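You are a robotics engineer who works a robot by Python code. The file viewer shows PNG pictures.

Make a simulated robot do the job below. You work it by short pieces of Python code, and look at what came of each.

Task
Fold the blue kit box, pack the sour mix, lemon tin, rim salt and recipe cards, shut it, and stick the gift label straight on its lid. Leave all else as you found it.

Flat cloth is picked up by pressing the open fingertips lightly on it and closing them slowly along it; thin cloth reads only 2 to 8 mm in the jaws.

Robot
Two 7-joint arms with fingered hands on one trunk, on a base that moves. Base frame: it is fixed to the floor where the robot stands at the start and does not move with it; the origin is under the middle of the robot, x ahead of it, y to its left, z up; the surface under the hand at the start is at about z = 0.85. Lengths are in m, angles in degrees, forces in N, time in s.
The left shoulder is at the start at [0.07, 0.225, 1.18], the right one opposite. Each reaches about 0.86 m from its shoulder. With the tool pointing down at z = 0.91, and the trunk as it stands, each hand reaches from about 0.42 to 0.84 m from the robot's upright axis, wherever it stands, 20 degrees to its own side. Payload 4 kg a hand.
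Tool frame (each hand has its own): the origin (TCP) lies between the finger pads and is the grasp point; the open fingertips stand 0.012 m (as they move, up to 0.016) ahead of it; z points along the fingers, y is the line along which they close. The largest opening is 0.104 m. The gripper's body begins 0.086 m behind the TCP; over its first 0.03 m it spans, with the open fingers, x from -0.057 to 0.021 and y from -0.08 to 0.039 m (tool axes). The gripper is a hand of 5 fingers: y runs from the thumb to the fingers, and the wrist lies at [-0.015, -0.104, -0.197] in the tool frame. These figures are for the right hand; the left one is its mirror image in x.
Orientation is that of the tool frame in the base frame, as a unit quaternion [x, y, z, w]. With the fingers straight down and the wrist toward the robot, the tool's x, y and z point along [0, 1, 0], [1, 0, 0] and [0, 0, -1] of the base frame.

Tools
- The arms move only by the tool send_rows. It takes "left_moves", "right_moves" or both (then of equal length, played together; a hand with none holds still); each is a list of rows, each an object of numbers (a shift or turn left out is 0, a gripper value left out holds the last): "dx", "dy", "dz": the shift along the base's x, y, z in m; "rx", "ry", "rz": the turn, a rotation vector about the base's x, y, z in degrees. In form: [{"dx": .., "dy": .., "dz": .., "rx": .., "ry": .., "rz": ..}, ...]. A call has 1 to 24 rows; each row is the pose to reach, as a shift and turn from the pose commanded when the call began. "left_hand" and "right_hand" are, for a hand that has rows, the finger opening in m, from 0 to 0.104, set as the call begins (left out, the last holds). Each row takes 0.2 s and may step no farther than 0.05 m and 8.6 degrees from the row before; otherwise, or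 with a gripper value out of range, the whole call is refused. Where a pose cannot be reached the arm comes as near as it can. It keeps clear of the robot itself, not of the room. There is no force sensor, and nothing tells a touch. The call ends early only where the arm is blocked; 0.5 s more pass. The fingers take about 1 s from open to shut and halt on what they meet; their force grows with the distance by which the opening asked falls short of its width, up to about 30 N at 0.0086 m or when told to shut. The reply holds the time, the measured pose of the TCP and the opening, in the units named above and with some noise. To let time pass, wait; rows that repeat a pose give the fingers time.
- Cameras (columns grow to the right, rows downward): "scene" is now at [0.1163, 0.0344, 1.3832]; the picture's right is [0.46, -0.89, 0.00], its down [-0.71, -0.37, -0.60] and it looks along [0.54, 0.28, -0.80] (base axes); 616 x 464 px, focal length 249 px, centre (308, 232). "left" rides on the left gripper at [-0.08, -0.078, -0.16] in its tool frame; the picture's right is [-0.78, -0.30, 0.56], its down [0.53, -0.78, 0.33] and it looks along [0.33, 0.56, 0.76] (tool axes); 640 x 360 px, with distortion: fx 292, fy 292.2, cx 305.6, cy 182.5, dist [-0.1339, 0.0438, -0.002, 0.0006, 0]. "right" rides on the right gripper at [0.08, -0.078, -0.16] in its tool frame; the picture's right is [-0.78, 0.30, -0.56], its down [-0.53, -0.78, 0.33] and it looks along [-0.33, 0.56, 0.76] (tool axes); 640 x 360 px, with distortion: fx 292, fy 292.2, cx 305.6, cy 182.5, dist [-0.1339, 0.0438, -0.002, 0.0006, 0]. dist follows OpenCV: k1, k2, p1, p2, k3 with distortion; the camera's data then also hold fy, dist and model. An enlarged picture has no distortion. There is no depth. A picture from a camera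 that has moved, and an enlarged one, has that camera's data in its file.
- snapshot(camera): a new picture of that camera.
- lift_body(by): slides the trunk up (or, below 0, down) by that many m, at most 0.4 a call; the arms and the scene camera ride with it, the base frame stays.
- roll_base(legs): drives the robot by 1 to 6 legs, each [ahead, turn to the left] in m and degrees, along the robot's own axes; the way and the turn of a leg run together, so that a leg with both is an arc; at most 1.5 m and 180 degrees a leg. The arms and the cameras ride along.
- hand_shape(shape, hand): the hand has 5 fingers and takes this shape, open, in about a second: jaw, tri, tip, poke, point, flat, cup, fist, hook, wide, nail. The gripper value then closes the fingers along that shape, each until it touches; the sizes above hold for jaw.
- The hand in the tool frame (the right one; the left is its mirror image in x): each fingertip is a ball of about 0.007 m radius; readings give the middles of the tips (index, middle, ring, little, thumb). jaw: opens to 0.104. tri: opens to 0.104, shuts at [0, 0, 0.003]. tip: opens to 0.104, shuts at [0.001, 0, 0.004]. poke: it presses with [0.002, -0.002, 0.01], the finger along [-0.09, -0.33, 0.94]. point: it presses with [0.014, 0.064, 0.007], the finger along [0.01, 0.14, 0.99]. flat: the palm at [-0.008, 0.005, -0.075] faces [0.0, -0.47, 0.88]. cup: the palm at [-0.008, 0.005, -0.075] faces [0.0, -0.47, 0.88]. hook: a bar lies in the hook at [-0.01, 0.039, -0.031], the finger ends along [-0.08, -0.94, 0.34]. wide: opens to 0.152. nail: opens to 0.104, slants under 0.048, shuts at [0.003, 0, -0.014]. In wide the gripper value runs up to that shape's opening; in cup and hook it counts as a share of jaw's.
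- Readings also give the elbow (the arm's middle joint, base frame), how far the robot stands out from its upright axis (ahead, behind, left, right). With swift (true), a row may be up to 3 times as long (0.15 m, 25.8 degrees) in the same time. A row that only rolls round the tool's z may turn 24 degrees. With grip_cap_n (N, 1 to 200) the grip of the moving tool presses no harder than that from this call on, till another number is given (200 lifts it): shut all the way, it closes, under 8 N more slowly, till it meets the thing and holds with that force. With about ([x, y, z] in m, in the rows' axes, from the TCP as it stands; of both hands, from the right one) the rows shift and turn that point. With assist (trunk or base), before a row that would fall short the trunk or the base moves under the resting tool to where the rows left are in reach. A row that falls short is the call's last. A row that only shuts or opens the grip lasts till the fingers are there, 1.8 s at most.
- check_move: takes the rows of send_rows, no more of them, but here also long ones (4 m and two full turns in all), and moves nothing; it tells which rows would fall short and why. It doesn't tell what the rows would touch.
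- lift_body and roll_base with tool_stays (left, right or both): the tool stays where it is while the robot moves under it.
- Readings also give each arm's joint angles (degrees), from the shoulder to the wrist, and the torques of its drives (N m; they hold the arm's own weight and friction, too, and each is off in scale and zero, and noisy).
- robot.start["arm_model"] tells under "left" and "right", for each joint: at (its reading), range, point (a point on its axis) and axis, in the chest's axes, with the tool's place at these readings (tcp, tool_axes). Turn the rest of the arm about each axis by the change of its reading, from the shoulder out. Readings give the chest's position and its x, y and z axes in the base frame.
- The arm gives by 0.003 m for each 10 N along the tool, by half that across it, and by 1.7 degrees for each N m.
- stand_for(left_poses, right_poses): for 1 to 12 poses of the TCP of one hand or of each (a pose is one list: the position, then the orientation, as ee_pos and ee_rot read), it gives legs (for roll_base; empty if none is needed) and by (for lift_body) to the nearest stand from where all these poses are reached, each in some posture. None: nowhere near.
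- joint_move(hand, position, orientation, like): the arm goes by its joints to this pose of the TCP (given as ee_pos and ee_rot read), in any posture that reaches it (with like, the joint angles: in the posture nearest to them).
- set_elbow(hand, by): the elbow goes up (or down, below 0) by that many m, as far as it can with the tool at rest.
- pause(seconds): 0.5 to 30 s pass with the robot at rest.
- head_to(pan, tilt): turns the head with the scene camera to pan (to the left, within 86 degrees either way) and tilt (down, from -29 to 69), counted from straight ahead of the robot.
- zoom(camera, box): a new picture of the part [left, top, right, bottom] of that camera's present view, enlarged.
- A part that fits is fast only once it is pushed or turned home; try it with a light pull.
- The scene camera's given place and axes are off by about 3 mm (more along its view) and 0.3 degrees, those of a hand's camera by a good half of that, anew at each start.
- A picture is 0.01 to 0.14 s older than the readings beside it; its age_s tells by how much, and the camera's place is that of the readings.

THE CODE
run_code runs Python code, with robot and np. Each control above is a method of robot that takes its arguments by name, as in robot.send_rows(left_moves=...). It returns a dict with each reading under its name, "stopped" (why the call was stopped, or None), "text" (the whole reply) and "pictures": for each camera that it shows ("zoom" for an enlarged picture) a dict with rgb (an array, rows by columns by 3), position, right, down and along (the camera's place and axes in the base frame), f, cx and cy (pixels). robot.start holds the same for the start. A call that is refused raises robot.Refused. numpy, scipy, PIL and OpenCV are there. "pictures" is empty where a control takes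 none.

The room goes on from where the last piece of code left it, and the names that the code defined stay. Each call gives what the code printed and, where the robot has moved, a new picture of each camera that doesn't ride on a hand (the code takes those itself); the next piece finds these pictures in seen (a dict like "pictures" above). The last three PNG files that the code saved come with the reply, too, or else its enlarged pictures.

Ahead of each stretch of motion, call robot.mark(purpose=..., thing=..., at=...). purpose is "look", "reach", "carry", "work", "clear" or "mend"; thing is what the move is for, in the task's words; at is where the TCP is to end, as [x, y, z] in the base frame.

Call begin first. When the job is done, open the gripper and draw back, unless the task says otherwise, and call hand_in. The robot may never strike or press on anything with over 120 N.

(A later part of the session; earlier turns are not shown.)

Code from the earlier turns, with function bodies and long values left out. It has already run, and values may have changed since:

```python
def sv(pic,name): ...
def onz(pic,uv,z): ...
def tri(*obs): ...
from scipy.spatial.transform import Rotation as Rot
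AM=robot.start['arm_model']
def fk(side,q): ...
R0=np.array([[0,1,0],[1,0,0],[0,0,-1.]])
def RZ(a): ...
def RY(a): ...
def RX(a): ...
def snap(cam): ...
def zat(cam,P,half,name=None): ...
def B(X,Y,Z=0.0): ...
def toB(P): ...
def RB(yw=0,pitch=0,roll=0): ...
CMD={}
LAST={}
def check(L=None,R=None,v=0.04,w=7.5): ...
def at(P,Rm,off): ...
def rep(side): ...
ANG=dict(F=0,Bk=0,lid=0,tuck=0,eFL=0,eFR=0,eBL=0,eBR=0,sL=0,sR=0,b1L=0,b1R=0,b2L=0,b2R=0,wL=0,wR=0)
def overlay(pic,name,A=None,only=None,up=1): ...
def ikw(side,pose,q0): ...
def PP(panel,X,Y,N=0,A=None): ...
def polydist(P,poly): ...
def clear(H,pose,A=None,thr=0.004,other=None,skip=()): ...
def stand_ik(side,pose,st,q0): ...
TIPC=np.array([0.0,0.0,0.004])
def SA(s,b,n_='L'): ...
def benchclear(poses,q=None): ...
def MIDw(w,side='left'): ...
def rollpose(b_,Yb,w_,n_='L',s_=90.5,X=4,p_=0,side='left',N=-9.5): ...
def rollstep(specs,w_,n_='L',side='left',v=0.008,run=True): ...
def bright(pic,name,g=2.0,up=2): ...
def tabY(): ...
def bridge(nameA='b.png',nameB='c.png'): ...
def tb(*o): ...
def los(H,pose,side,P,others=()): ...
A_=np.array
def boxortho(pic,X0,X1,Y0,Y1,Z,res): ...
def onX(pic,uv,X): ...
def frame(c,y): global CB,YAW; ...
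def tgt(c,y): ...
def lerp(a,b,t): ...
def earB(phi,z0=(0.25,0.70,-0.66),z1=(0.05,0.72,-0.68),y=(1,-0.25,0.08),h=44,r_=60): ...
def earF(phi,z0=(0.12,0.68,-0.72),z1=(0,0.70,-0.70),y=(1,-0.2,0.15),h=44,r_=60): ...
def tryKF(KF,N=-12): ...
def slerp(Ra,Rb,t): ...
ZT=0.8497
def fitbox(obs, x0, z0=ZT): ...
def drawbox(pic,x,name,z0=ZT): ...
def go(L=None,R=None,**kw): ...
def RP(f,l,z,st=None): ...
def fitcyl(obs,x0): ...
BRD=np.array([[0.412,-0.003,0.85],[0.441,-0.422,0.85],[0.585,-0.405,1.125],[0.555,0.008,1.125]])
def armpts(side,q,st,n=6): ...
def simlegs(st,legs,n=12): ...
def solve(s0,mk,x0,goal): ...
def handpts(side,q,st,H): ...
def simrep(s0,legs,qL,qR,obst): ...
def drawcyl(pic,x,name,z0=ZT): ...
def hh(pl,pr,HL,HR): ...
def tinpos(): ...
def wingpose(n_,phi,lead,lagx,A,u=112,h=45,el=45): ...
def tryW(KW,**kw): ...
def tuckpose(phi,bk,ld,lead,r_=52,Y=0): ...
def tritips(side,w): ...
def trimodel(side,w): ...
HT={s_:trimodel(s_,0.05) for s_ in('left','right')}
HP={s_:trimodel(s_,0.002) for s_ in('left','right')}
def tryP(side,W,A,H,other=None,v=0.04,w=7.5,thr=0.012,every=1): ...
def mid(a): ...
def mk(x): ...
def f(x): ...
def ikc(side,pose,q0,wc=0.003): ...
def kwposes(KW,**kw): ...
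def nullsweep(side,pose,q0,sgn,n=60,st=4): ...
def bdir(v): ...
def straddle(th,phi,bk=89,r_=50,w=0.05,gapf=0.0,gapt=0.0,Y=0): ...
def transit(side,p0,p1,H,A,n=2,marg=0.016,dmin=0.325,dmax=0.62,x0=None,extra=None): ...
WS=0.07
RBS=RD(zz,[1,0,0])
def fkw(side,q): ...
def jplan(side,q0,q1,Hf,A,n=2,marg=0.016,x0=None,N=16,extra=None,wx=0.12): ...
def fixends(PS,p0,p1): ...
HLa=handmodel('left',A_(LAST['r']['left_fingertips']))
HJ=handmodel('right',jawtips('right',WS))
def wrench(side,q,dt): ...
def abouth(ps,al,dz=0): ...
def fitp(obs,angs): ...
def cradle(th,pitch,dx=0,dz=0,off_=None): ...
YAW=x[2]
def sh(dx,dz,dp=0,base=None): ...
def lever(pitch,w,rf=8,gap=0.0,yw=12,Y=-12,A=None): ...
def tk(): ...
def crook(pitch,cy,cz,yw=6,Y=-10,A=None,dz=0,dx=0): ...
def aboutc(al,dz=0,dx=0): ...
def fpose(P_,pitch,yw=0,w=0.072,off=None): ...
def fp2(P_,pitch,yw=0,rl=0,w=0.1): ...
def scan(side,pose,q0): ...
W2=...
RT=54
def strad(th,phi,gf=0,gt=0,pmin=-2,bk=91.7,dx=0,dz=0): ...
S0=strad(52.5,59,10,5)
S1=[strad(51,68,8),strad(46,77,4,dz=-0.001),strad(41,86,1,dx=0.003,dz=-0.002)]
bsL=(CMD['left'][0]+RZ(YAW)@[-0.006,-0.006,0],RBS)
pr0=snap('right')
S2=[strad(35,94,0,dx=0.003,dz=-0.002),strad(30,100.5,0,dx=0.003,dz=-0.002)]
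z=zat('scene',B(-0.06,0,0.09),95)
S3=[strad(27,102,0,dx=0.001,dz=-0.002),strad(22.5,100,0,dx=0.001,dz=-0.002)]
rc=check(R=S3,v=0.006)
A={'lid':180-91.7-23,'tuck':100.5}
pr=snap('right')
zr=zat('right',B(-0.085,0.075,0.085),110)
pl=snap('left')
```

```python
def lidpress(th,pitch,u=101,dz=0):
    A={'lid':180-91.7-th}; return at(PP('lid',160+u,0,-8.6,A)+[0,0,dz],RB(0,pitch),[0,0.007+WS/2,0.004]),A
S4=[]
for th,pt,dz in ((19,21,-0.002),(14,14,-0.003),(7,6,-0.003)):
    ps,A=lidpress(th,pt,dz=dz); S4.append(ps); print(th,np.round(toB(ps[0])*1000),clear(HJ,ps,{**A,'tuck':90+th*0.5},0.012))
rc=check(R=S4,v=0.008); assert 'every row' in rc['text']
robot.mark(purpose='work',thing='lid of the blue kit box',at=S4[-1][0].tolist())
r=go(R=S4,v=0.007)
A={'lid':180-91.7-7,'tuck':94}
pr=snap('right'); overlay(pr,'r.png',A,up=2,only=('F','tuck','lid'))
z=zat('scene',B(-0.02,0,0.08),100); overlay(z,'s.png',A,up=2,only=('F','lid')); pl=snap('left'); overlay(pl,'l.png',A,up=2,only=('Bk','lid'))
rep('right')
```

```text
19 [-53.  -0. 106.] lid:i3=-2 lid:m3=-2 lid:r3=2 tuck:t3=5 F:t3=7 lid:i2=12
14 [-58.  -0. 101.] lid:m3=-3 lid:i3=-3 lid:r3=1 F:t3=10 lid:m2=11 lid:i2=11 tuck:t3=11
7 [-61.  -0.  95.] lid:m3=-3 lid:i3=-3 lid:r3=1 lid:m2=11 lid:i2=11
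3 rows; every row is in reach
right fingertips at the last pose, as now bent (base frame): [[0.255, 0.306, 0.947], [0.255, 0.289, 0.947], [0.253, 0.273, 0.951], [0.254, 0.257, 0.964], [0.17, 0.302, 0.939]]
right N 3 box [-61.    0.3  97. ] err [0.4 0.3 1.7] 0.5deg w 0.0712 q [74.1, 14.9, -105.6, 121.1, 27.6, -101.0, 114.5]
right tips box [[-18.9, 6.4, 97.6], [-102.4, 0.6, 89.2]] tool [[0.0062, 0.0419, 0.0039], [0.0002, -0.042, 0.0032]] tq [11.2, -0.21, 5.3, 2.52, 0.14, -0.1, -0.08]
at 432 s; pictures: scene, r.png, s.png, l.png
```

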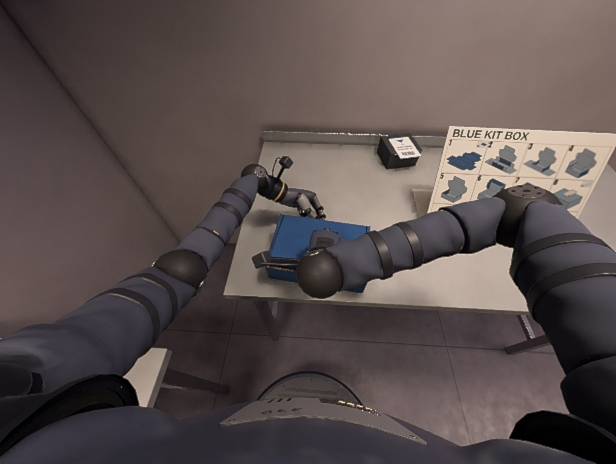

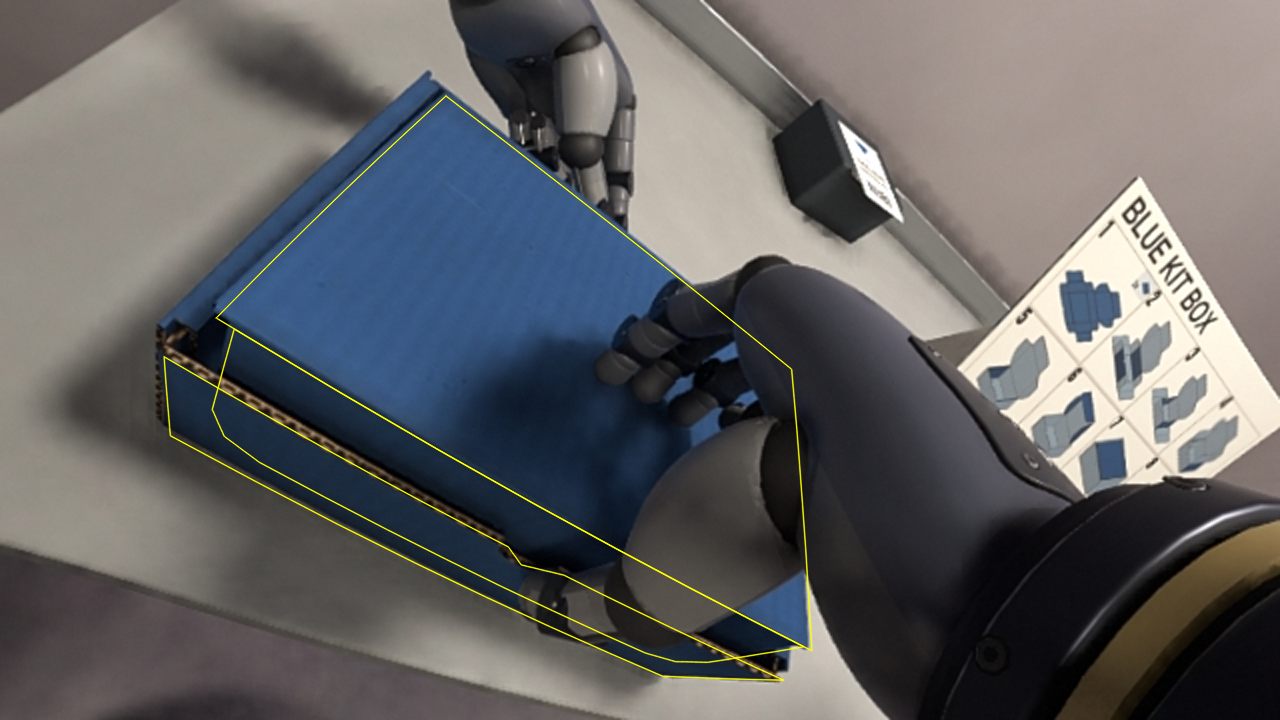

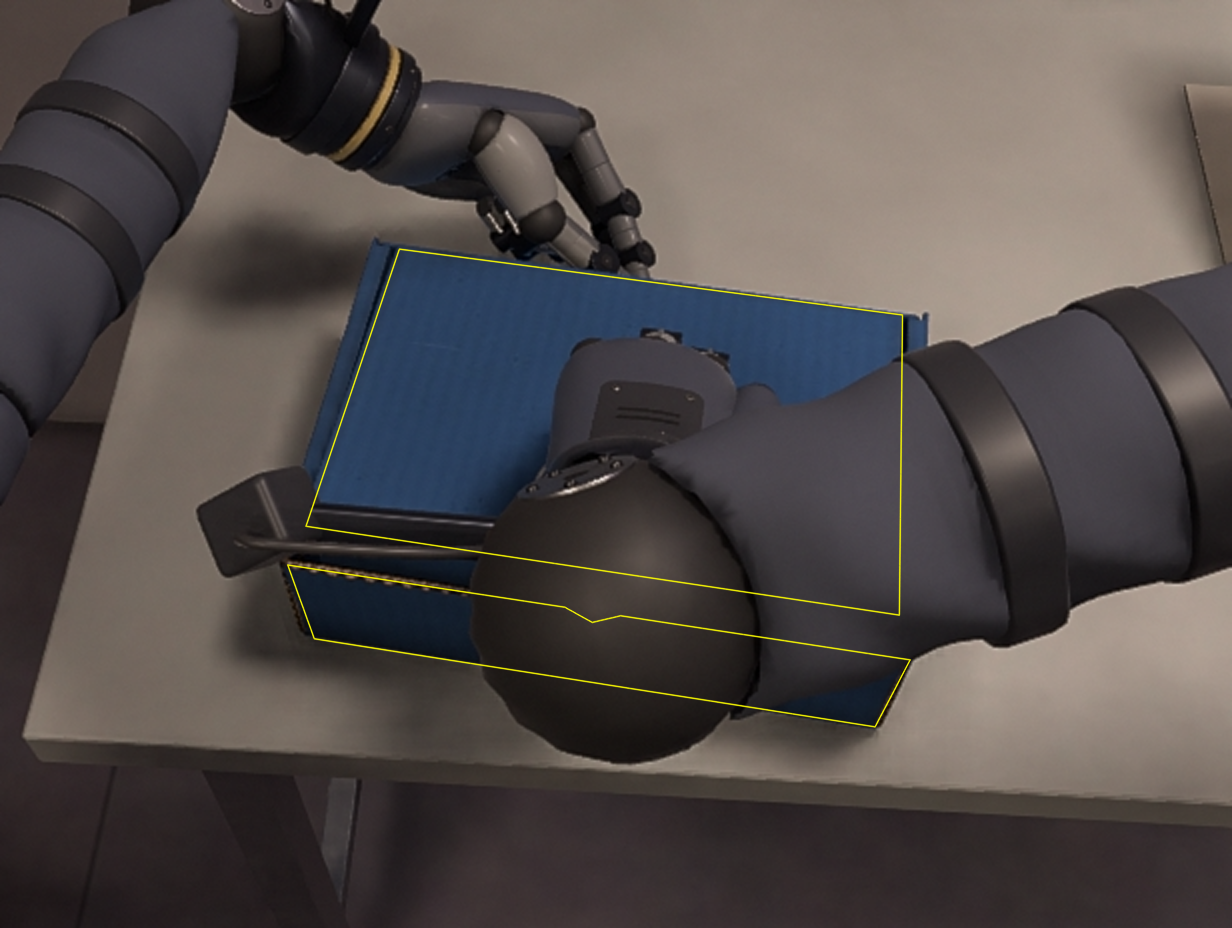

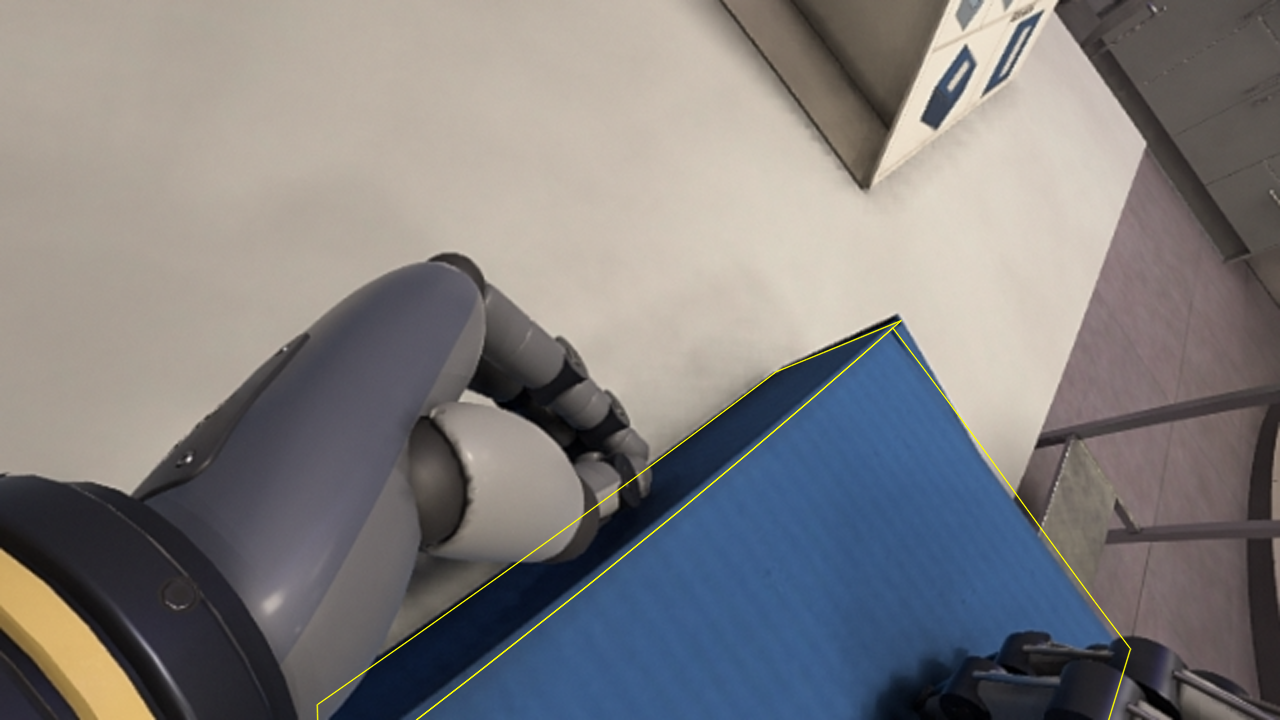

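```python
ps,A=lidpress(-1.2,0,dz=-0.006); print(np.round(toB(ps[0])*1000),clear(HJ,ps,{**A,'tuck':90},0.012))
rc=check(R=[ps],v=0.005); assert 'every row' in rc['text']
r=go(R=[ps],v=0.005)
A={'lid':180-91.7,'tuck':90}
pr=snap('right'); overlay(pr,'r.png',A,up=2,only=('F','lid'))
zr=zat('right',B(-0.075,0.09,0.075),90); bright(zr,'r2.png',1.5,2)
pl=snap('left'); overlay(pl,'l.png',A,up=2,only=('Bk','lid'))
rep('right')
```

```text
[-63.  -0.  82.] lid:m3=-6 lid:i3=-6 lid:r3=-2 lid:m2=6 lid:i2=7 lid:r2=11
3 rows; every row is in reach
right fingertips at the last pose, as now bent (base frame): [[0.252, 0.306, 0.93], [0.255, 0.289, 0.93], [0.252, 0.273, 0.934], [0.251, 0.258, 0.946], [0.168, 0.302, 0.931]]
right N 3 box [-61.8   0.4  86.6] err [1.4 0.4 4.3] 1.0deg w 0.07 q [73.0, 16.4, -103.5, 119.1, 31.6, -97.1, 111.9]
right tips box [[-19.9, 6.6, 83.4], [-104.7, 0.3, 82.9]] tool [[0.0062, 0.0419, 0.0039], [-0.0001, -0.0429, 0.003]] tq [8.94, -0.82, 2.94, 1.12, 1.02, 0.16, -0.14]
at 433 s; pictures: scene, r.png, r2.png, l.png
```

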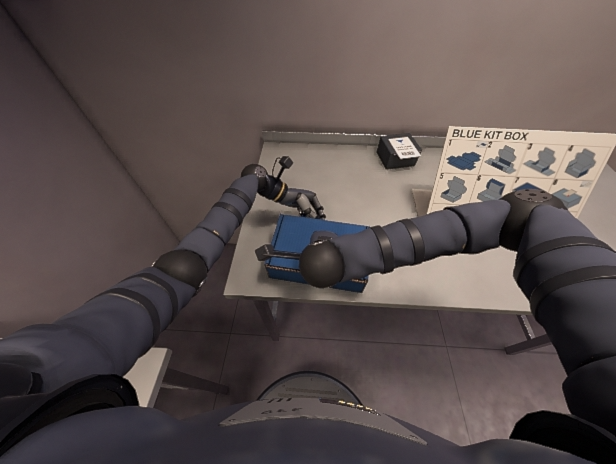

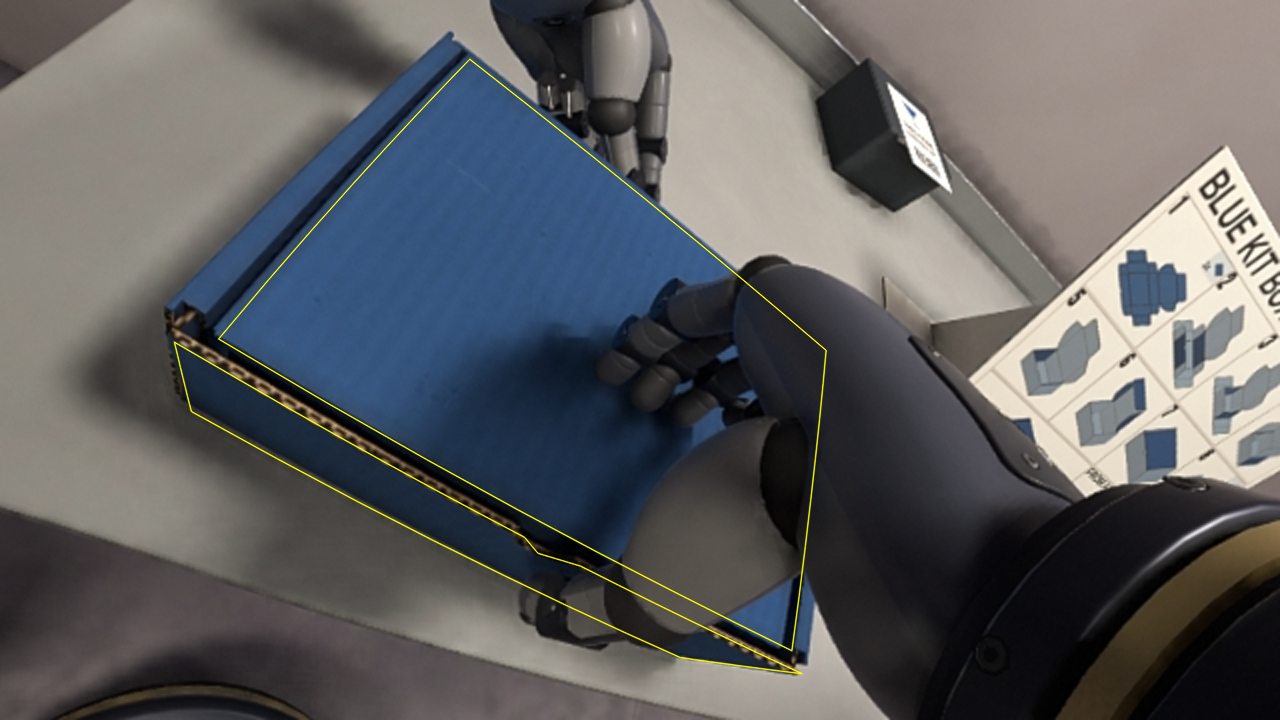

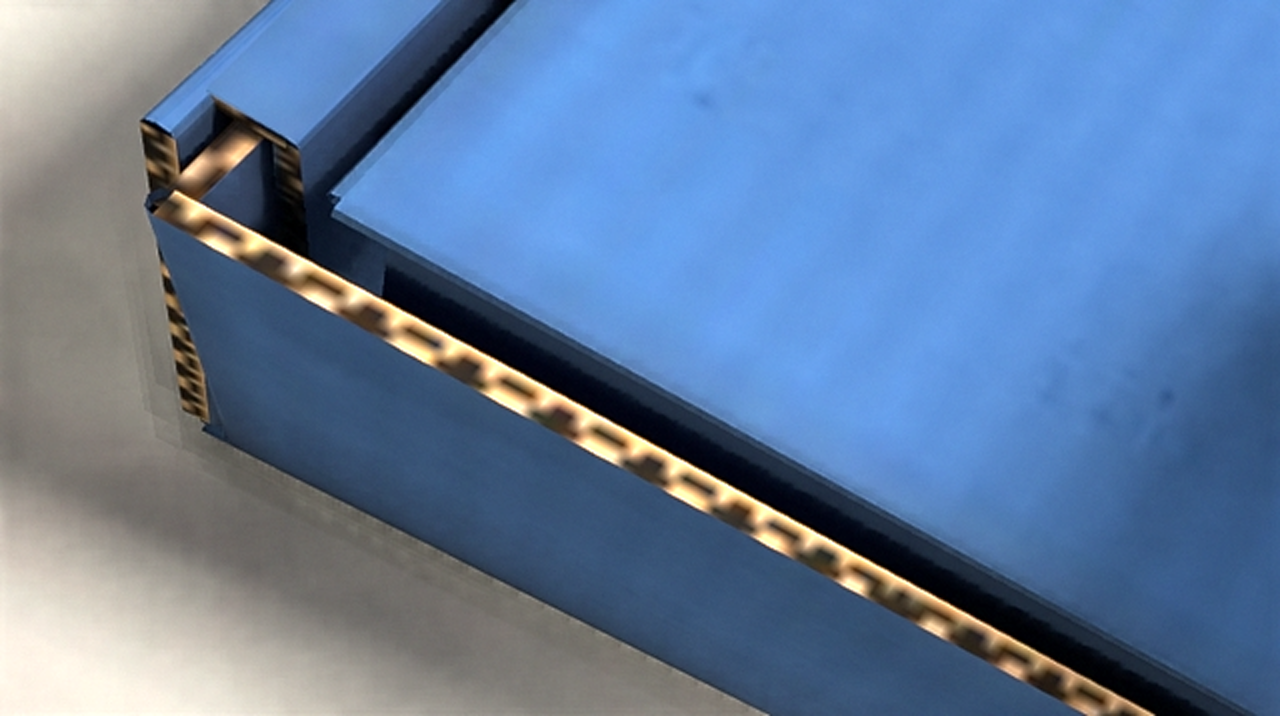

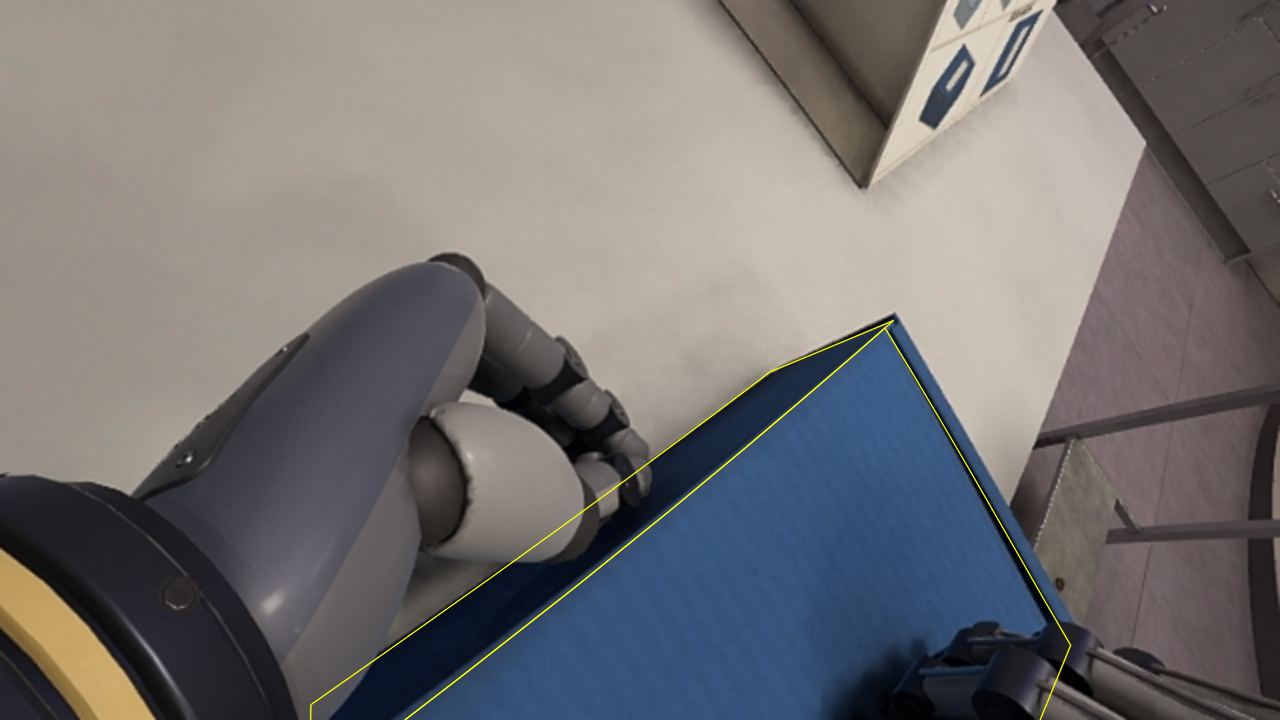

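```python
zs=zat('scene',A_([0.72,0.05,0.93]),36); bright(zs,'a.png',1.2,2)
zr=zat('right',A_([0.72,0.05,0.92]),70); bright(zr,'b.png',1.2,2)
print(zs['position'],zr['position'])
```

```text
[-0.08330662  0.28102878  1.4754773 ] [0.13514587 0.3806819  1.09862456]
at 433 s; pictures: a.png, b.png
```

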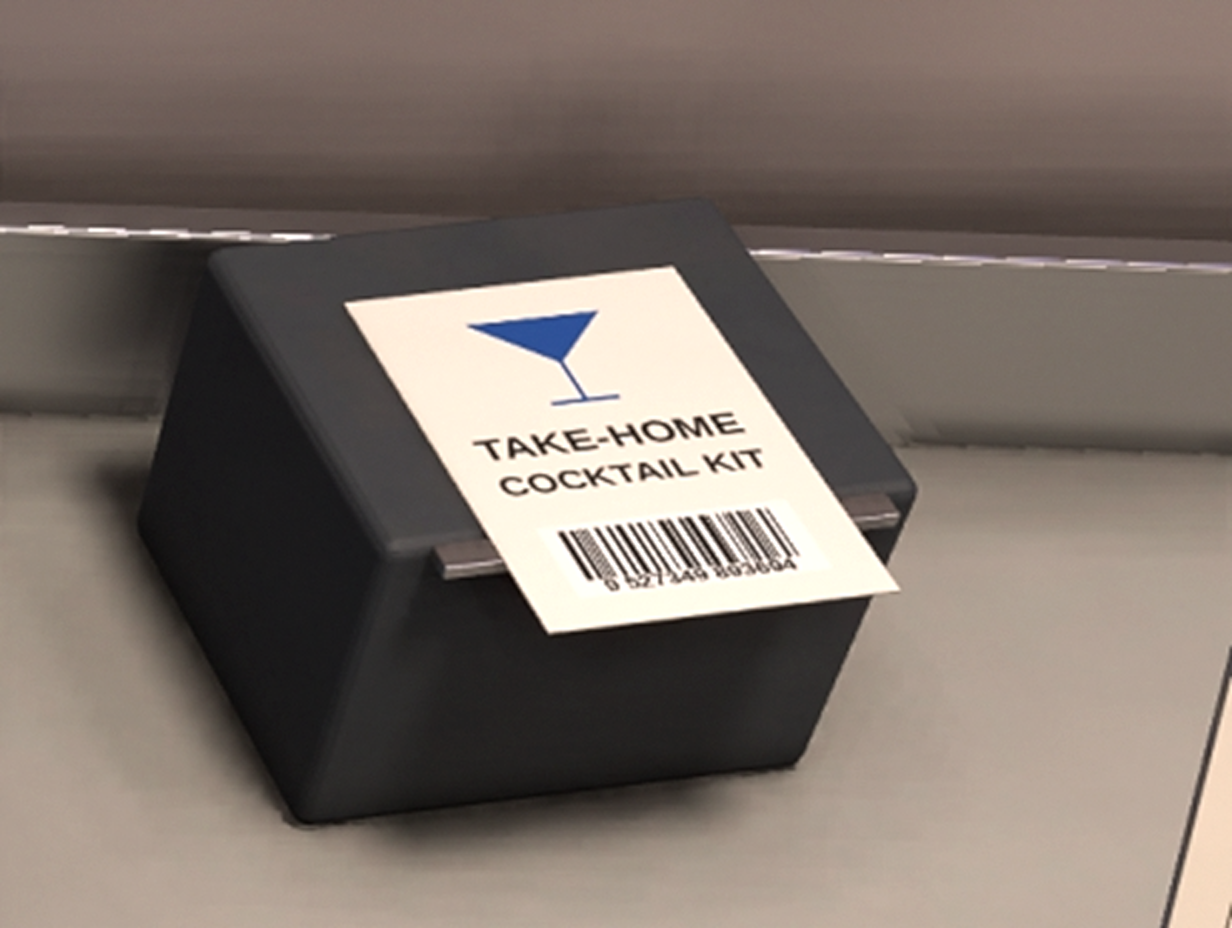

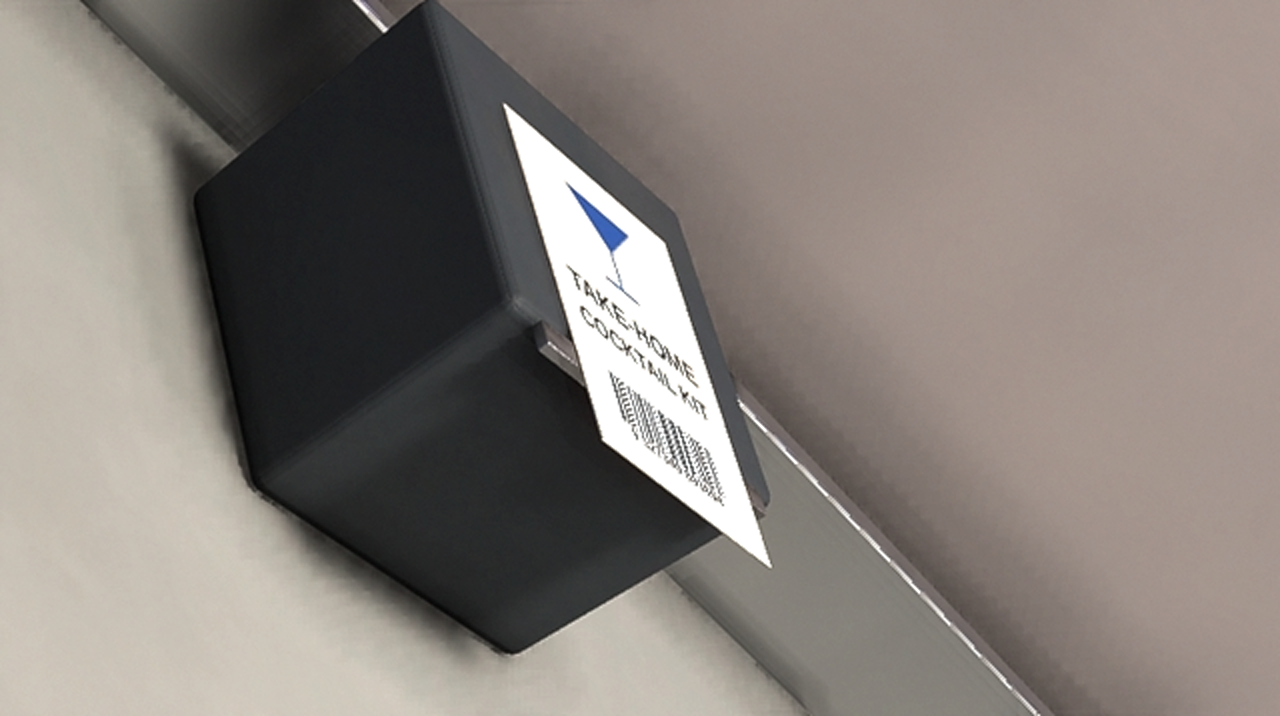

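```python
pts={'FL':((344,302),(504,102)),'FR':((674,265),(665,242)),'NR':((902,590),(772,568)),'NL':((549,633),(604,441)),'barL':((444,568),(541,343)),'dNLtop':((385,552),(514,300)),'dNLbot':((303,822),(252,486)),'dNRbot':((797,766),(512,655)),'dFLbot':((138,525),(195,198))}
LB={}
for k,(a,b) in pts.items():
    X,e=tri((zs,A_(a)/2),(zr,A_(b)/2)); LB[k]=X; print(k,np.round(X,4),e)
for a,b in (('FL','FR'),('NL','NR'),('NL','FL'),('NR','FR')):
    d=LB[b]-LB[a]; print(a,b,round(np.linalg.norm(d)*1000,1),round(np.degrees(np.arctan2(d[1],d[0])),1))
for zz in (0.935,0.94,0.945):
    print(zz,[np.round(onz(zs,A_(pts[k][0])/2,zz)[:2],4).tolist() for k in ('FL','FR','NR','NL')])
print([np.round(onz(zs,A_(pts[k][0])/2,ZT),4).tolist() for k in ('dNLbot','dNRbot','dFLbot')])
```

```text
FL [0.7768 0.102  0.9253] [0.0001, 0.0001]
FR [0.8016 0.0294 0.9252] [0.0002, 0.0002]
NR [ 0.6924 -0.0065  0.9253] [0.0001, 0.0001]
NL [0.6676 0.0659 0.9254] [0.0001, 0.0001]
barL [0.6902 0.0847 0.9223] [0.0, 0.0]
dNLtop [0.6924 0.097  0.9235] [0.0001, 0.0001]
dNLbot [0.6967 0.0948 0.8491] [0.0, 0.0]
dNRbot [ 0.7297 -0.0145  0.8511] [0.0003, 0.0003]
dFLbot [0.7952 0.1294 0.851 ] [0.0007, 0.0007]
FL FR 76.7 -71.2
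NL NR 76.5 -71.1
NL FL 115.0 18.3
NR FR 114.9 18.2
0.935 [[0.7619, 0.1052], [0.7859, 0.034], [0.6786, -0.0015], [0.6545, 0.0697]]
0.94 [[0.7541, 0.1069], [0.7779, 0.0363], [0.6716, 0.0011], [0.6477, 0.0717]]
0.945 [[0.7463, 0.1085], [0.7699, 0.0386], [0.6645, 0.0037], [0.6409, 0.0736]]
[[0.6961, 0.095, 0.8497], [0.7312, -0.0153, 0.8497], [0.7978, 0.1295, 0.8497]]
at 433 s; pictures: none, as the robot has not moved
```

```python
LH=18.5; eL=RZ(LH)@[1,0,0]; eW=RZ(LH)@[0,1,0]
LC=np.mean([LB[k] for k in ('FL','FR','NR','NL')],0); print(LC)
def pickpose(side,h,pitch=62,along=0.013,left=0.016,roll=0):
    P_=LC+eL*(along-0.0575)+eW*left; return at(P_,RZ(h)@RY(-pitch)@RX(roll)@R0 if False else RZ(h)@RX(roll)@RY(-pitch)@R0,TIPC)
for side,hs in (('right',(-5,-10,-15)),('left',(-24,-30,-36))):
    for h in hs:
        ps=pickpose(side,h); H=HT[side]; Wp=ps[0]+H[0]@ps[1].T; d=polydist(Wp,np.array(BRD))-H[1]
        wo=A_([0.015 if side=='left' else -0.015,-0.104,-0.197]); wr=ps[0]+ps[1]@wo
        print(side,h,'brd %.3f'%d.min(),H[2][d.argmin()],'table %.3f'%((Wp[:,2]-H[1]).min()-ZT),'wrist',np.round(wr,3),'wrist-brd %.3f'%(polydist(wr[None],np.array(BRD))[0]-0.045))
print(set(HT['left'][2]))
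```

```text
[0.73459883 0.04771131 0.92529774]
right -5 brd 0.014 wrist table 0.038 wrist [0.461 0.054 0.928] wrist-brd 0.009
right -10 brd 0.033 wrist table 0.038 wrist [0.462 0.073 0.928] wrist-brd 0.028
right -15 brd 0.053 wrist table 0.038 wrist [0.465 0.093 0.928] wrist-brd 0.048
left -24 brd 0.029 cam table 0.038 wrist [0.487 0.155 0.928] wrist-brd 0.112
left -30 brd 0.050 cam table 0.038 wrist [0.499 0.175 0.928] wrist-brd 0.134
left -36 brd 0.071 cam table 0.038 wrist [0.513 0.194 0.928] wrist-brd 0.155
{'i2', 'r2', 't3', 'rk', 'cam', 'm1', 't2', 't1', 'l1', 'palm', 'i1', 'r3', 'l3', 'wrist', 'cuff', 'camarm', 'l2', 'i3', 'm2', 'm3', 'r1'}
at 433 s; pictures: none, as the robot has not moved
```

```python
def labelframe(c,yaw,tilt=0):  # centre, yaw, far end down by tilt
    return (A_(c,float),RZ(yaw)@RY(tilt))
def placepose(side,h,alpha=20,along=0.013,left=0.016):
    Rrel=RZ(h-LH)@RY(-90)@R0   # hand in label frame once the label lies in the pinch plane
    Rl=RZ(YAW)@RY(alpha); far=B(0.0575,0,0.080); P_=far+Rl@[along-0.115,left,0]
    return at(P_,Rl@Rrel,TIPC)
rng=np.random.default_rng(0)
def best(side,ps,st,seeds):
    rg=A_(AM[side]['range']); out=[]
    for q0 in seeds:
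        q,e=stand_ik(side,ps,st,q0)
        if e<0.05: out.append((np.minimum(q-rg[:,0],rg[:,1]-q).min(),q))
    return (np.round(max(out,key=lambda t:t[0])[1]).astype(int).tolist() if out else None)
seedsR=[[30,20,-60,100,-70,-80,80],[10,10,-60,100,-80,-70,60],[50,20,-90,90,-60,-90,80],[40,10,-20,50,-70,-40,20],[0,20,-40,120,-60,-60,60]]
seedsL=[[30,20,-30,100,-70,-60,60],[-10,30,-30,120,-60,-40,60],[40,10,-30,50,-70,-40,20],[-30,40,-30,130,-60,-20,40],[20,30,-50,80,-40,-40,20]]
for st in ((-0.2056,0.266,4.3,1.28),(-0.2056,0.266,4.3,1.13),(-0.2056,0.266,-10,1.13),(-0.12,0.272,4.3,1.28),(-0.12,0.266,-20,1.15),(-0.06,0.26,-20,1.28),(-0.06,0.26,-20,1.2),(-0.15,0.26,-30,1.15)):
    print(st)
    print('  R pick',best('right',pickpose('right',-10),st,seedsR),'place',best('right',placepose('right',-10),st,seedsR))
    print('  L pick',best('left',pickpose('left',-26),st,seedsL),'place',best('left',placepose('left',-26),st,seedsL))
for sd,h in (('right',-10),('left',-26)):
    ps=placepose(sd,h); print(sd,np.round(toB(ps[0])*1000),np.round(ps[0]+ps[1]@[0,-0.104,-0.197],3),clear(HP[sd],ps,{'lid':88.3,'tuck':90},0.02))
```

```text
(-0.2056, 0.266, 4.3, 1.28)
  R pick None place [9, -7, -69, 79, -103, -98, 79]
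  L pick None place [-10, 22, -29, 102, -6, 31, 37]
(-0.2056, 0.266, 4.3, 1.13)
  R pick [67, 20, -77, 40, -51, -40, 124] place [20, -7, -73, 102, -97, -99, 51]
  L pick None place [-5, 28, -28, 128, -9, 4, 49]
(-0.2056, 0.266, -10, 1.13)
  R pick None place [23, -15, -81, 94, -91, -96, 56]
  L pick None place [-25, 26, -7, 136, -9, 8, 46]
(-0.12, 0.272, 4.3, 1.28)
  R pick [40, 17, -46, 44, -89, -41, 133] place [-5, -6, -69, 85, -116, -98, 78]
  L pick None place [-25, 22, -26, 111, -11, 34, 34]
(-0.12, 0.266, -20, 1.15)
  R pick [67, -11, -87, 23, -60, -37, 135] place [2, -16, -87, 95, -108, -86, 59]
  L pick [49, 5, -41, 51, -81, -23, 112] place None
(-0.06, 0.26, -20, 1.28)
  R pick [55, -16, -98, 11, -69, -47, 154] place [-5, -11, -91, 78, -114, -96, 80]
  L pick [42, 5, -55, 43, -97, -37, 138] place [-8, 59, -83, 117, -122, -85, 142]
(-0.06, 0.26, -20, 1.2)
  R pick [59, 1, -86, 48, -57, -48, 124] place [-9, -11, -89, 92, -118, -88, 68]
  L pick [39, 8, -45, 63, -80, -29, 110] place [-28, 65, -61, 134, -125, -75, 139]
(-0.15, 0.26, -30, 1.15)
  R pick None place None
  L pick [44, 18, -33, 58, -75, -22, 108] place None
right [-42.  18. 116.] [0.036 0.416 0.93 ] F:t1=11 lid:t2=12 lid:t3=13 tuck:t2=13 F:t2=14 lid:t1=14 tuck:t1=14 tuck:t3=17
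left [-41.  19. 116.] [0.068 0.461 0.918] F:t1=8 lid:t1=9 tuck:t1=9 F:t2=12 lid:t3=12 lid:t2=12 tuck:t2=12 F:palm=13
at 433 s; pictures: none, as the robot has not moved
```

```python
pc=CMD['right']
upR=[(pc[0]+[0,0,0.02],pc[1],0.008),(pc[0]+[0.02,-0.04,0.075],RZ(YAW)@RY(-14)@R0)]
upL=[(CMD['left'][0]+RZ(YAW)@[0.018,0.008,0.008],RBS,0.01),(B(0.115,0.06,0.135),RBS)]
print(clear(HLa,upL[0],{'lid':88.3},0.03),'|',clear(HLa,upL[1],{'lid':88.3},0.05),hh(upL[1],upR[1],HLa,HJ))
robot.mark(purpose='clear',thing='lid of the blue kit box',at=upR[-1][0].tolist())
rc=check(R=upR,L=upL); assert 'every row' in rc['text']
r=go(R=upR,L=upL)
ANG.update(lid=88.3,tuck=90,wL=90,wR=90)
pr=snap('right'); overlay(pr,'r.png',up=2,only=('F','lid'))
zr=zat('right',B(-0.075,0.09,0.075),60); bright(zr,'r2.png',1.5,2)
z=zat('scene',B(-0.02,0,0.08),100); overlay(z,'s.png',up=2,only=('F','lid')); pl=snap('left')
```

```text
Bk:t2=18 Bk:t3=18 lid:t2=18 lid:t3=19 Bk:m3=20 Bk:i3=25 Bk:t1=26 lid:t1=26 |  0.13422253503831424
5 rows; every row is in reach
left fingertips at the last pose, as now bent (base frame): [[0.392, 0.35, 0.984], [0.387, 0.361, 0.978], [0.422, 0.417, 1.002], [0.423, 0.429, 0.996], [0.386, 0.356, 0.987]]
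right fingertips at the last pose, as now bent (base frame): [[0.272, 0.266, 1.015], [0.271, 0.249, 1.016], [0.27, 0.233, 1.019], [0.269, 0.217, 1.032], [0.189, 0.261, 0.996]]
left N 5 box [114.8  58.5 135.4] err [-0.2 -1.5  0.4] 0.3deg w 0.0001 q [50.2, 12.3, -25.5, 53.7, 78.0, -85.7, 12.6]
right N 5 box [-42.6 -39.9 157.1] err [-0.3 -0.3 -0.2] 0.1deg w 0.07 q [80.8, 21.9, -105.0, 131.0, 25.4, -105.2, 113.9]
at 435 s; pictures: scene, r.png, r2.png, s.png
```

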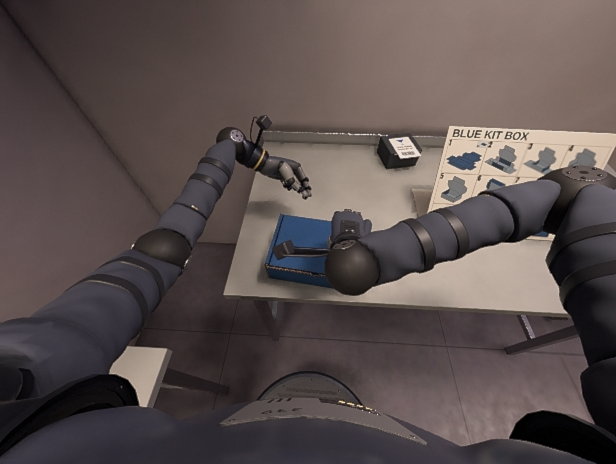

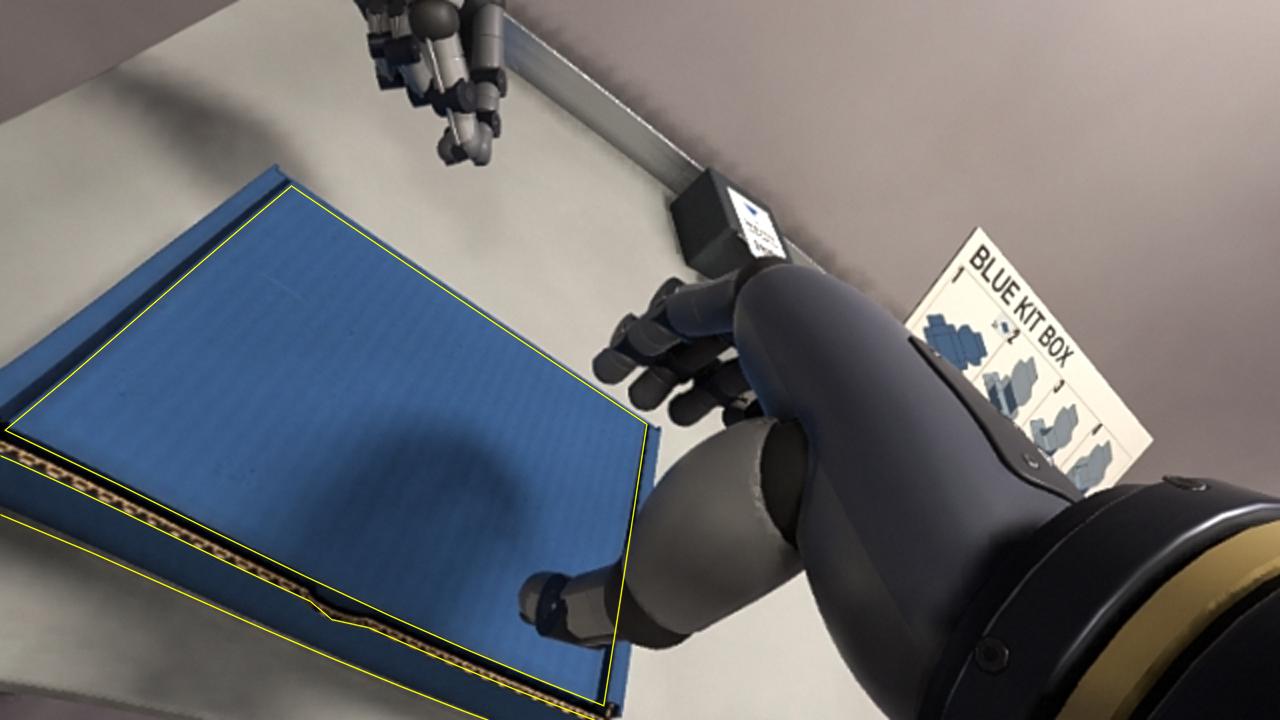

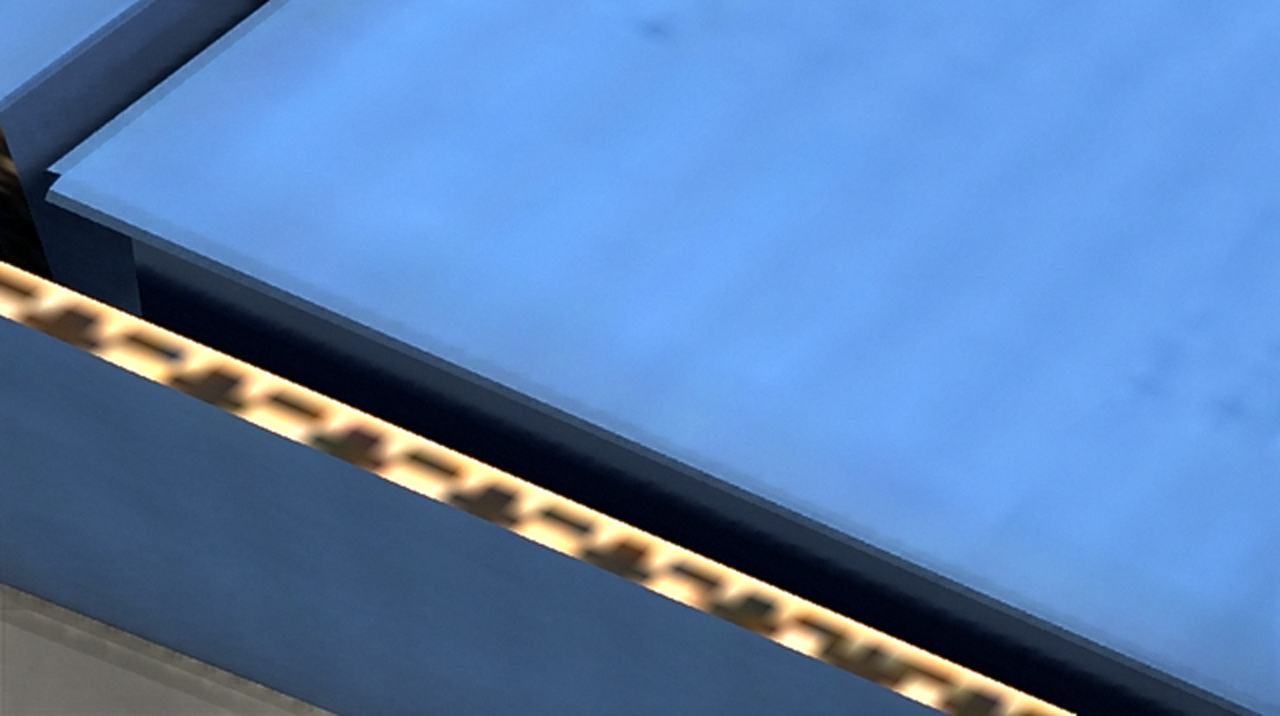

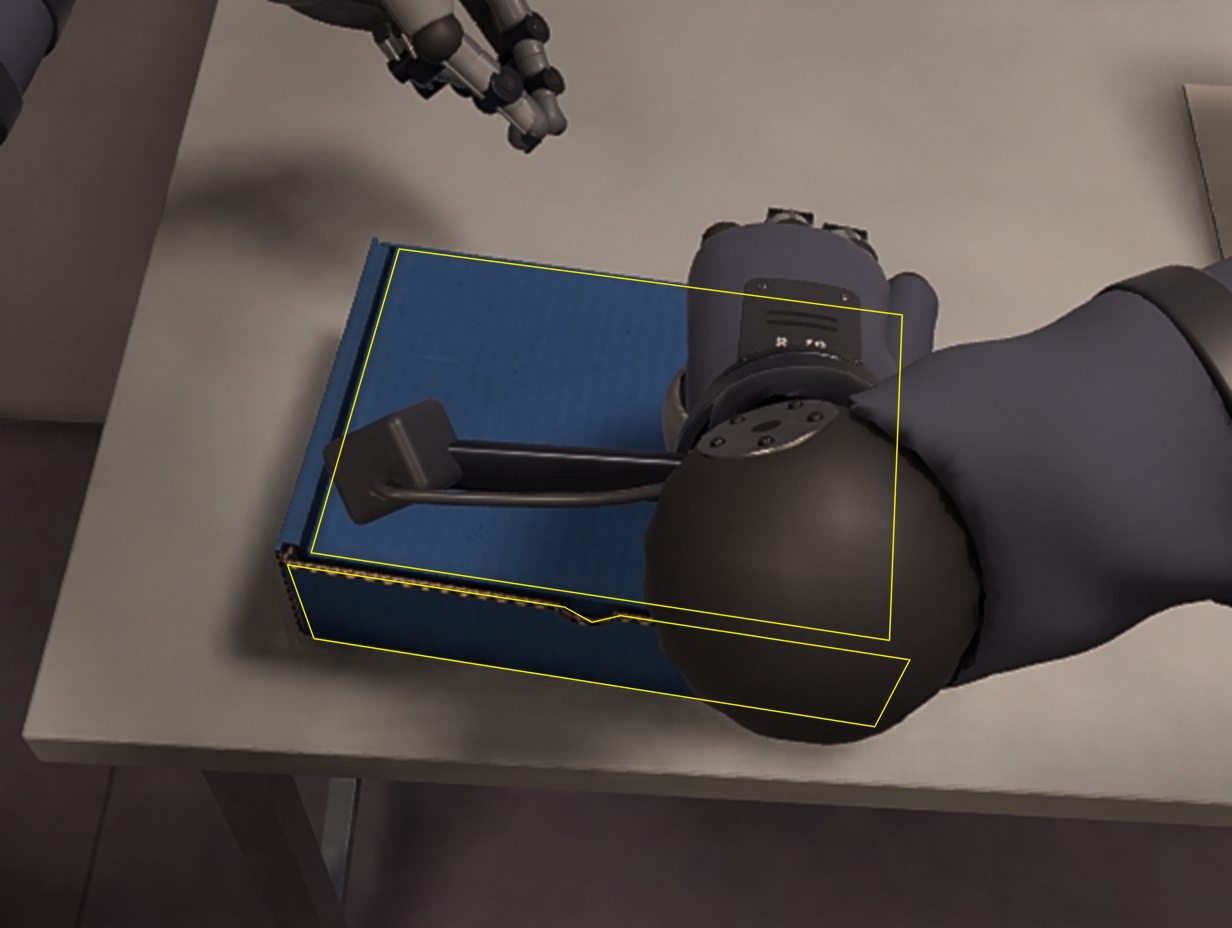

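```python
PK=pickpose('right',-11,62,0.0135,0.015); RK=PK[1]; hK=RZ(-11)@[1,0,0]
P1=(A_([0.50,0.10,1.01]),RK); P2=(PK[0]-hK*0.095+[0,0,0.045],RK); P3=(PK[0]-hK*0.04+[0,0,0.004],RK)
P1h=(P1[0]+[0,0,0.15],RK)
H30=trimodel('right',0.03)
P=tryP('right',[P1h],{},HT['right'],thr=0.03,every=2)
q=LAST['r']['right_joint angles']
for ps in P: q,e=ikw('right',ps,q)
st=(-0.2056,0.266,4.3,1.13)
for a,b in ((P1,P2),(P2,P3),(P3,PK)):
    for t in (0.0,0.5,1.0):
        ps=(a[0]+t*(b[0]-a[0]),RK); q,e=stand_ik('right',ps,st,q); Wp=ps[0]+H30[0]@RK.T; d=polydist(Wp,np.array(BRD))-H30[1]
        pts_=[A_([st[0],st[1],st[3]])+RZ(st[2])@p for p in fk('right',q)[2]]; fa=np.linspace(pts_[3],pts_[5],10)
        print(np.round(ps[0],3),np.round(q).astype(int),round(e,1),'brd %.3f'%d.min(),'forearm-brd %.3f'%(polydist(fa,np.array(BRD)).min()-0.045),'elbow',np.round(pts_[3],2),clear(H30,ps,{},0.03))
rc=check(R=[P1h])
for zc in (1.2,1.13):
    print(zc,np.round(stand_ik('left',CMD['left'],(st[0],st[1],st[2],zc),LAST['r']['left_joint angles'])[0]))
```

```text
0 [-12. -57. 174.] [  84   25 -106  131   22 -104  113] 0.0 brd 0.292 
2 [ 49. -91. 208.] [  88   31 -110  129   13 -101  111] 0.0 brd 0.242 
4 [ 110. -125.  241.] [  92   36 -113  124    4  -96  110] 0.0 brd 0.192 
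6 [ 171. -160.  275.] [  94   39 -116  116   -6  -91  111] 0.0 brd 0.142 
8 [ 231. -194.  308.] [  94   39 -117  105  -15  -85  116] 0.0 brd 0.101 
[0.5  0.1  1.01] [  94   39 -117  105  -15  -85  116] 0.0 brd 0.066 forearm-brd 0.187 elbow [ 0.16 -0.13  1.14] 
[0.546 0.083 0.991] [  92   37 -118   93  -17  -77  120] 0.0 brd 0.033 forearm-brd 0.137 elbow [ 0.17 -0.12  1.13] 
[0.591 0.067 0.972] [  89   34 -118   80  -19  -69  125] 0.0 brd 0.023 forearm-brd 0.089 elbow [ 0.18 -0.1   1.12] 
[0.591 0.067 0.972] [  89   34 -118   80  -19  -69  125] 0.0 brd 0.023 forearm-brd 0.089 elbow [ 0.18 -0.1   1.12] 
[0.618 0.062 0.952] [  86   30 -118   70  -20  -64  128] 0.0 brd 0.031 forearm-brd 0.063 elbow [ 0.18 -0.08  1.1 ] 
[0.645 0.056 0.931] [  83   26 -118   58  -22  -59  133] 0.0 brd 0.040 forearm-brd 0.044 elbow [ 0.19 -0.06  1.08] 
[0.645 0.056 0.931] [  83   26 -118   58  -22  -59  133] 0.0 brd 0.040 forearm-brd 0.044 elbow [ 0.19 -0.06  1.08] 
[0.665 0.052 0.929] [  81   22 -118   50  -23  -54  135] 0.0 brd 0.039 forearm-brd 0.034 elbow [ 0.2  -0.04  1.07] 
[0.685 0.049 0.927] [  80   18 -118   39  -24  -49  139] 0.0 brd 0.037 forearm-brd 0.025 elbow [ 0.2  -0.01  1.06] 
9 rows; every row is in reach
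right fingertips at the last pose, as now bent (base frame): [[0.525, 0.103, 1.195], [0.521, 0.085, 1.194], [0.515, 0.07, 1.197], [0.502, 0.057, 1.205], [0.483, 0.103, 1.12]]
1.2 [ 55.  13. -25.  59.  79. -91.  21.]
1.13 [ 61.  14. -24.  62.  81. -95.  28.]
at 435 s; pictures: scene
```

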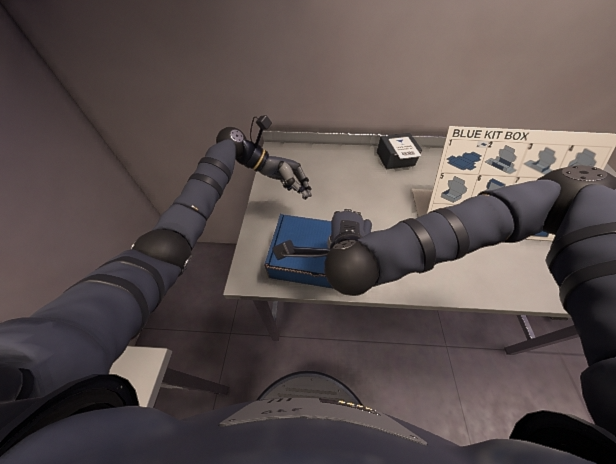

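```python
P1=(A_([0.50,0.11,1.025]),RK); P2=(PK[0]-hK*0.095+[0,0.014,0.045],RK)
P=tryP('right',[P1],{},HJ,thr=0.04,every=2)
rc=check(R=[P1]); assert 'every row' in rc['text']
robot.mark(purpose='reach',thing='gift label',at=PK[0].tolist())
r=go(R=[P1])
r=robot.hand_shape(shape='tri',hand='right'); LAST['r']=r
r=robot.lift_body(by=-0.15,tool_stays='both'); LAST['r']=r
print(r['stopped'],r['chest position'],r['right_joint angles'],r['left_joint angles'])
for sd in ('left','right'): print(sd,np.round((A_(r[sd+'_ee_pos'])-CMD[sd][0])*1000,1),np.degrees(Rot.from_matrix(Rot.from_quat(r[sd+'_ee_rot']).as_matrix()@CMD[sd][1].T).magnitude()).round(2))
pr=snap('right'); sv(pr,'r.png')
zr2=zat('right',LC,75); bright(zr2,'b.png',1.1,2)
zs2=zat('scene',LC,40); bright(zs2,'a.png',1.2,2)
```

```text
0 [ -8. -58. 159.] [  82   25 -109  129   19 -103  114] 0.0 brd 0.268 
2 [ 60. -94. 163.] [  84   29 -115  123    5  -99  114] 0.0 brd 0.207 
4 [ 129. -130.  167.] [  84   32 -120  114   -7  -95  118] 0.0 brd 0.147 
6 [ 197. -166.  171.] [  82   31 -124   99  -18  -91  125] 0.0 brd 0.088 
7 [ 231. -184.  173.] [  81   30 -124   90  -23  -89  129] 0.0 brd 0.060 
8 rows; every row is in reach
right fingertips at the last pose, as now bent (base frame): [[0.525, 0.113, 1.06], [0.521, 0.095, 1.059], [0.515, 0.08, 1.062], [0.502, 0.067, 1.07], [0.483, 0.113, 0.985]]
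right N 8 box [ 230.7 -184.1  174.1] err [-0.5  0.   1.1] 0.1deg w 0.07 q [81.1, 30.4, -124.0, 90.8, -22.6, -88.8, 128.7]
None [-0.2051, 0.2658, 1.1309] [97.5, 37.5, -118.7, 105.2, -12.0, -85.9, 115.9] [60.2, 14.0, -24.0, 63.6, 81.0, -95.3, 29.2]
left [0.  0.  0.6] 0.3
right [2.6 1.  0.8] 0.36
at 441 s; pictures: scene, r.png, b.png, a.png
```

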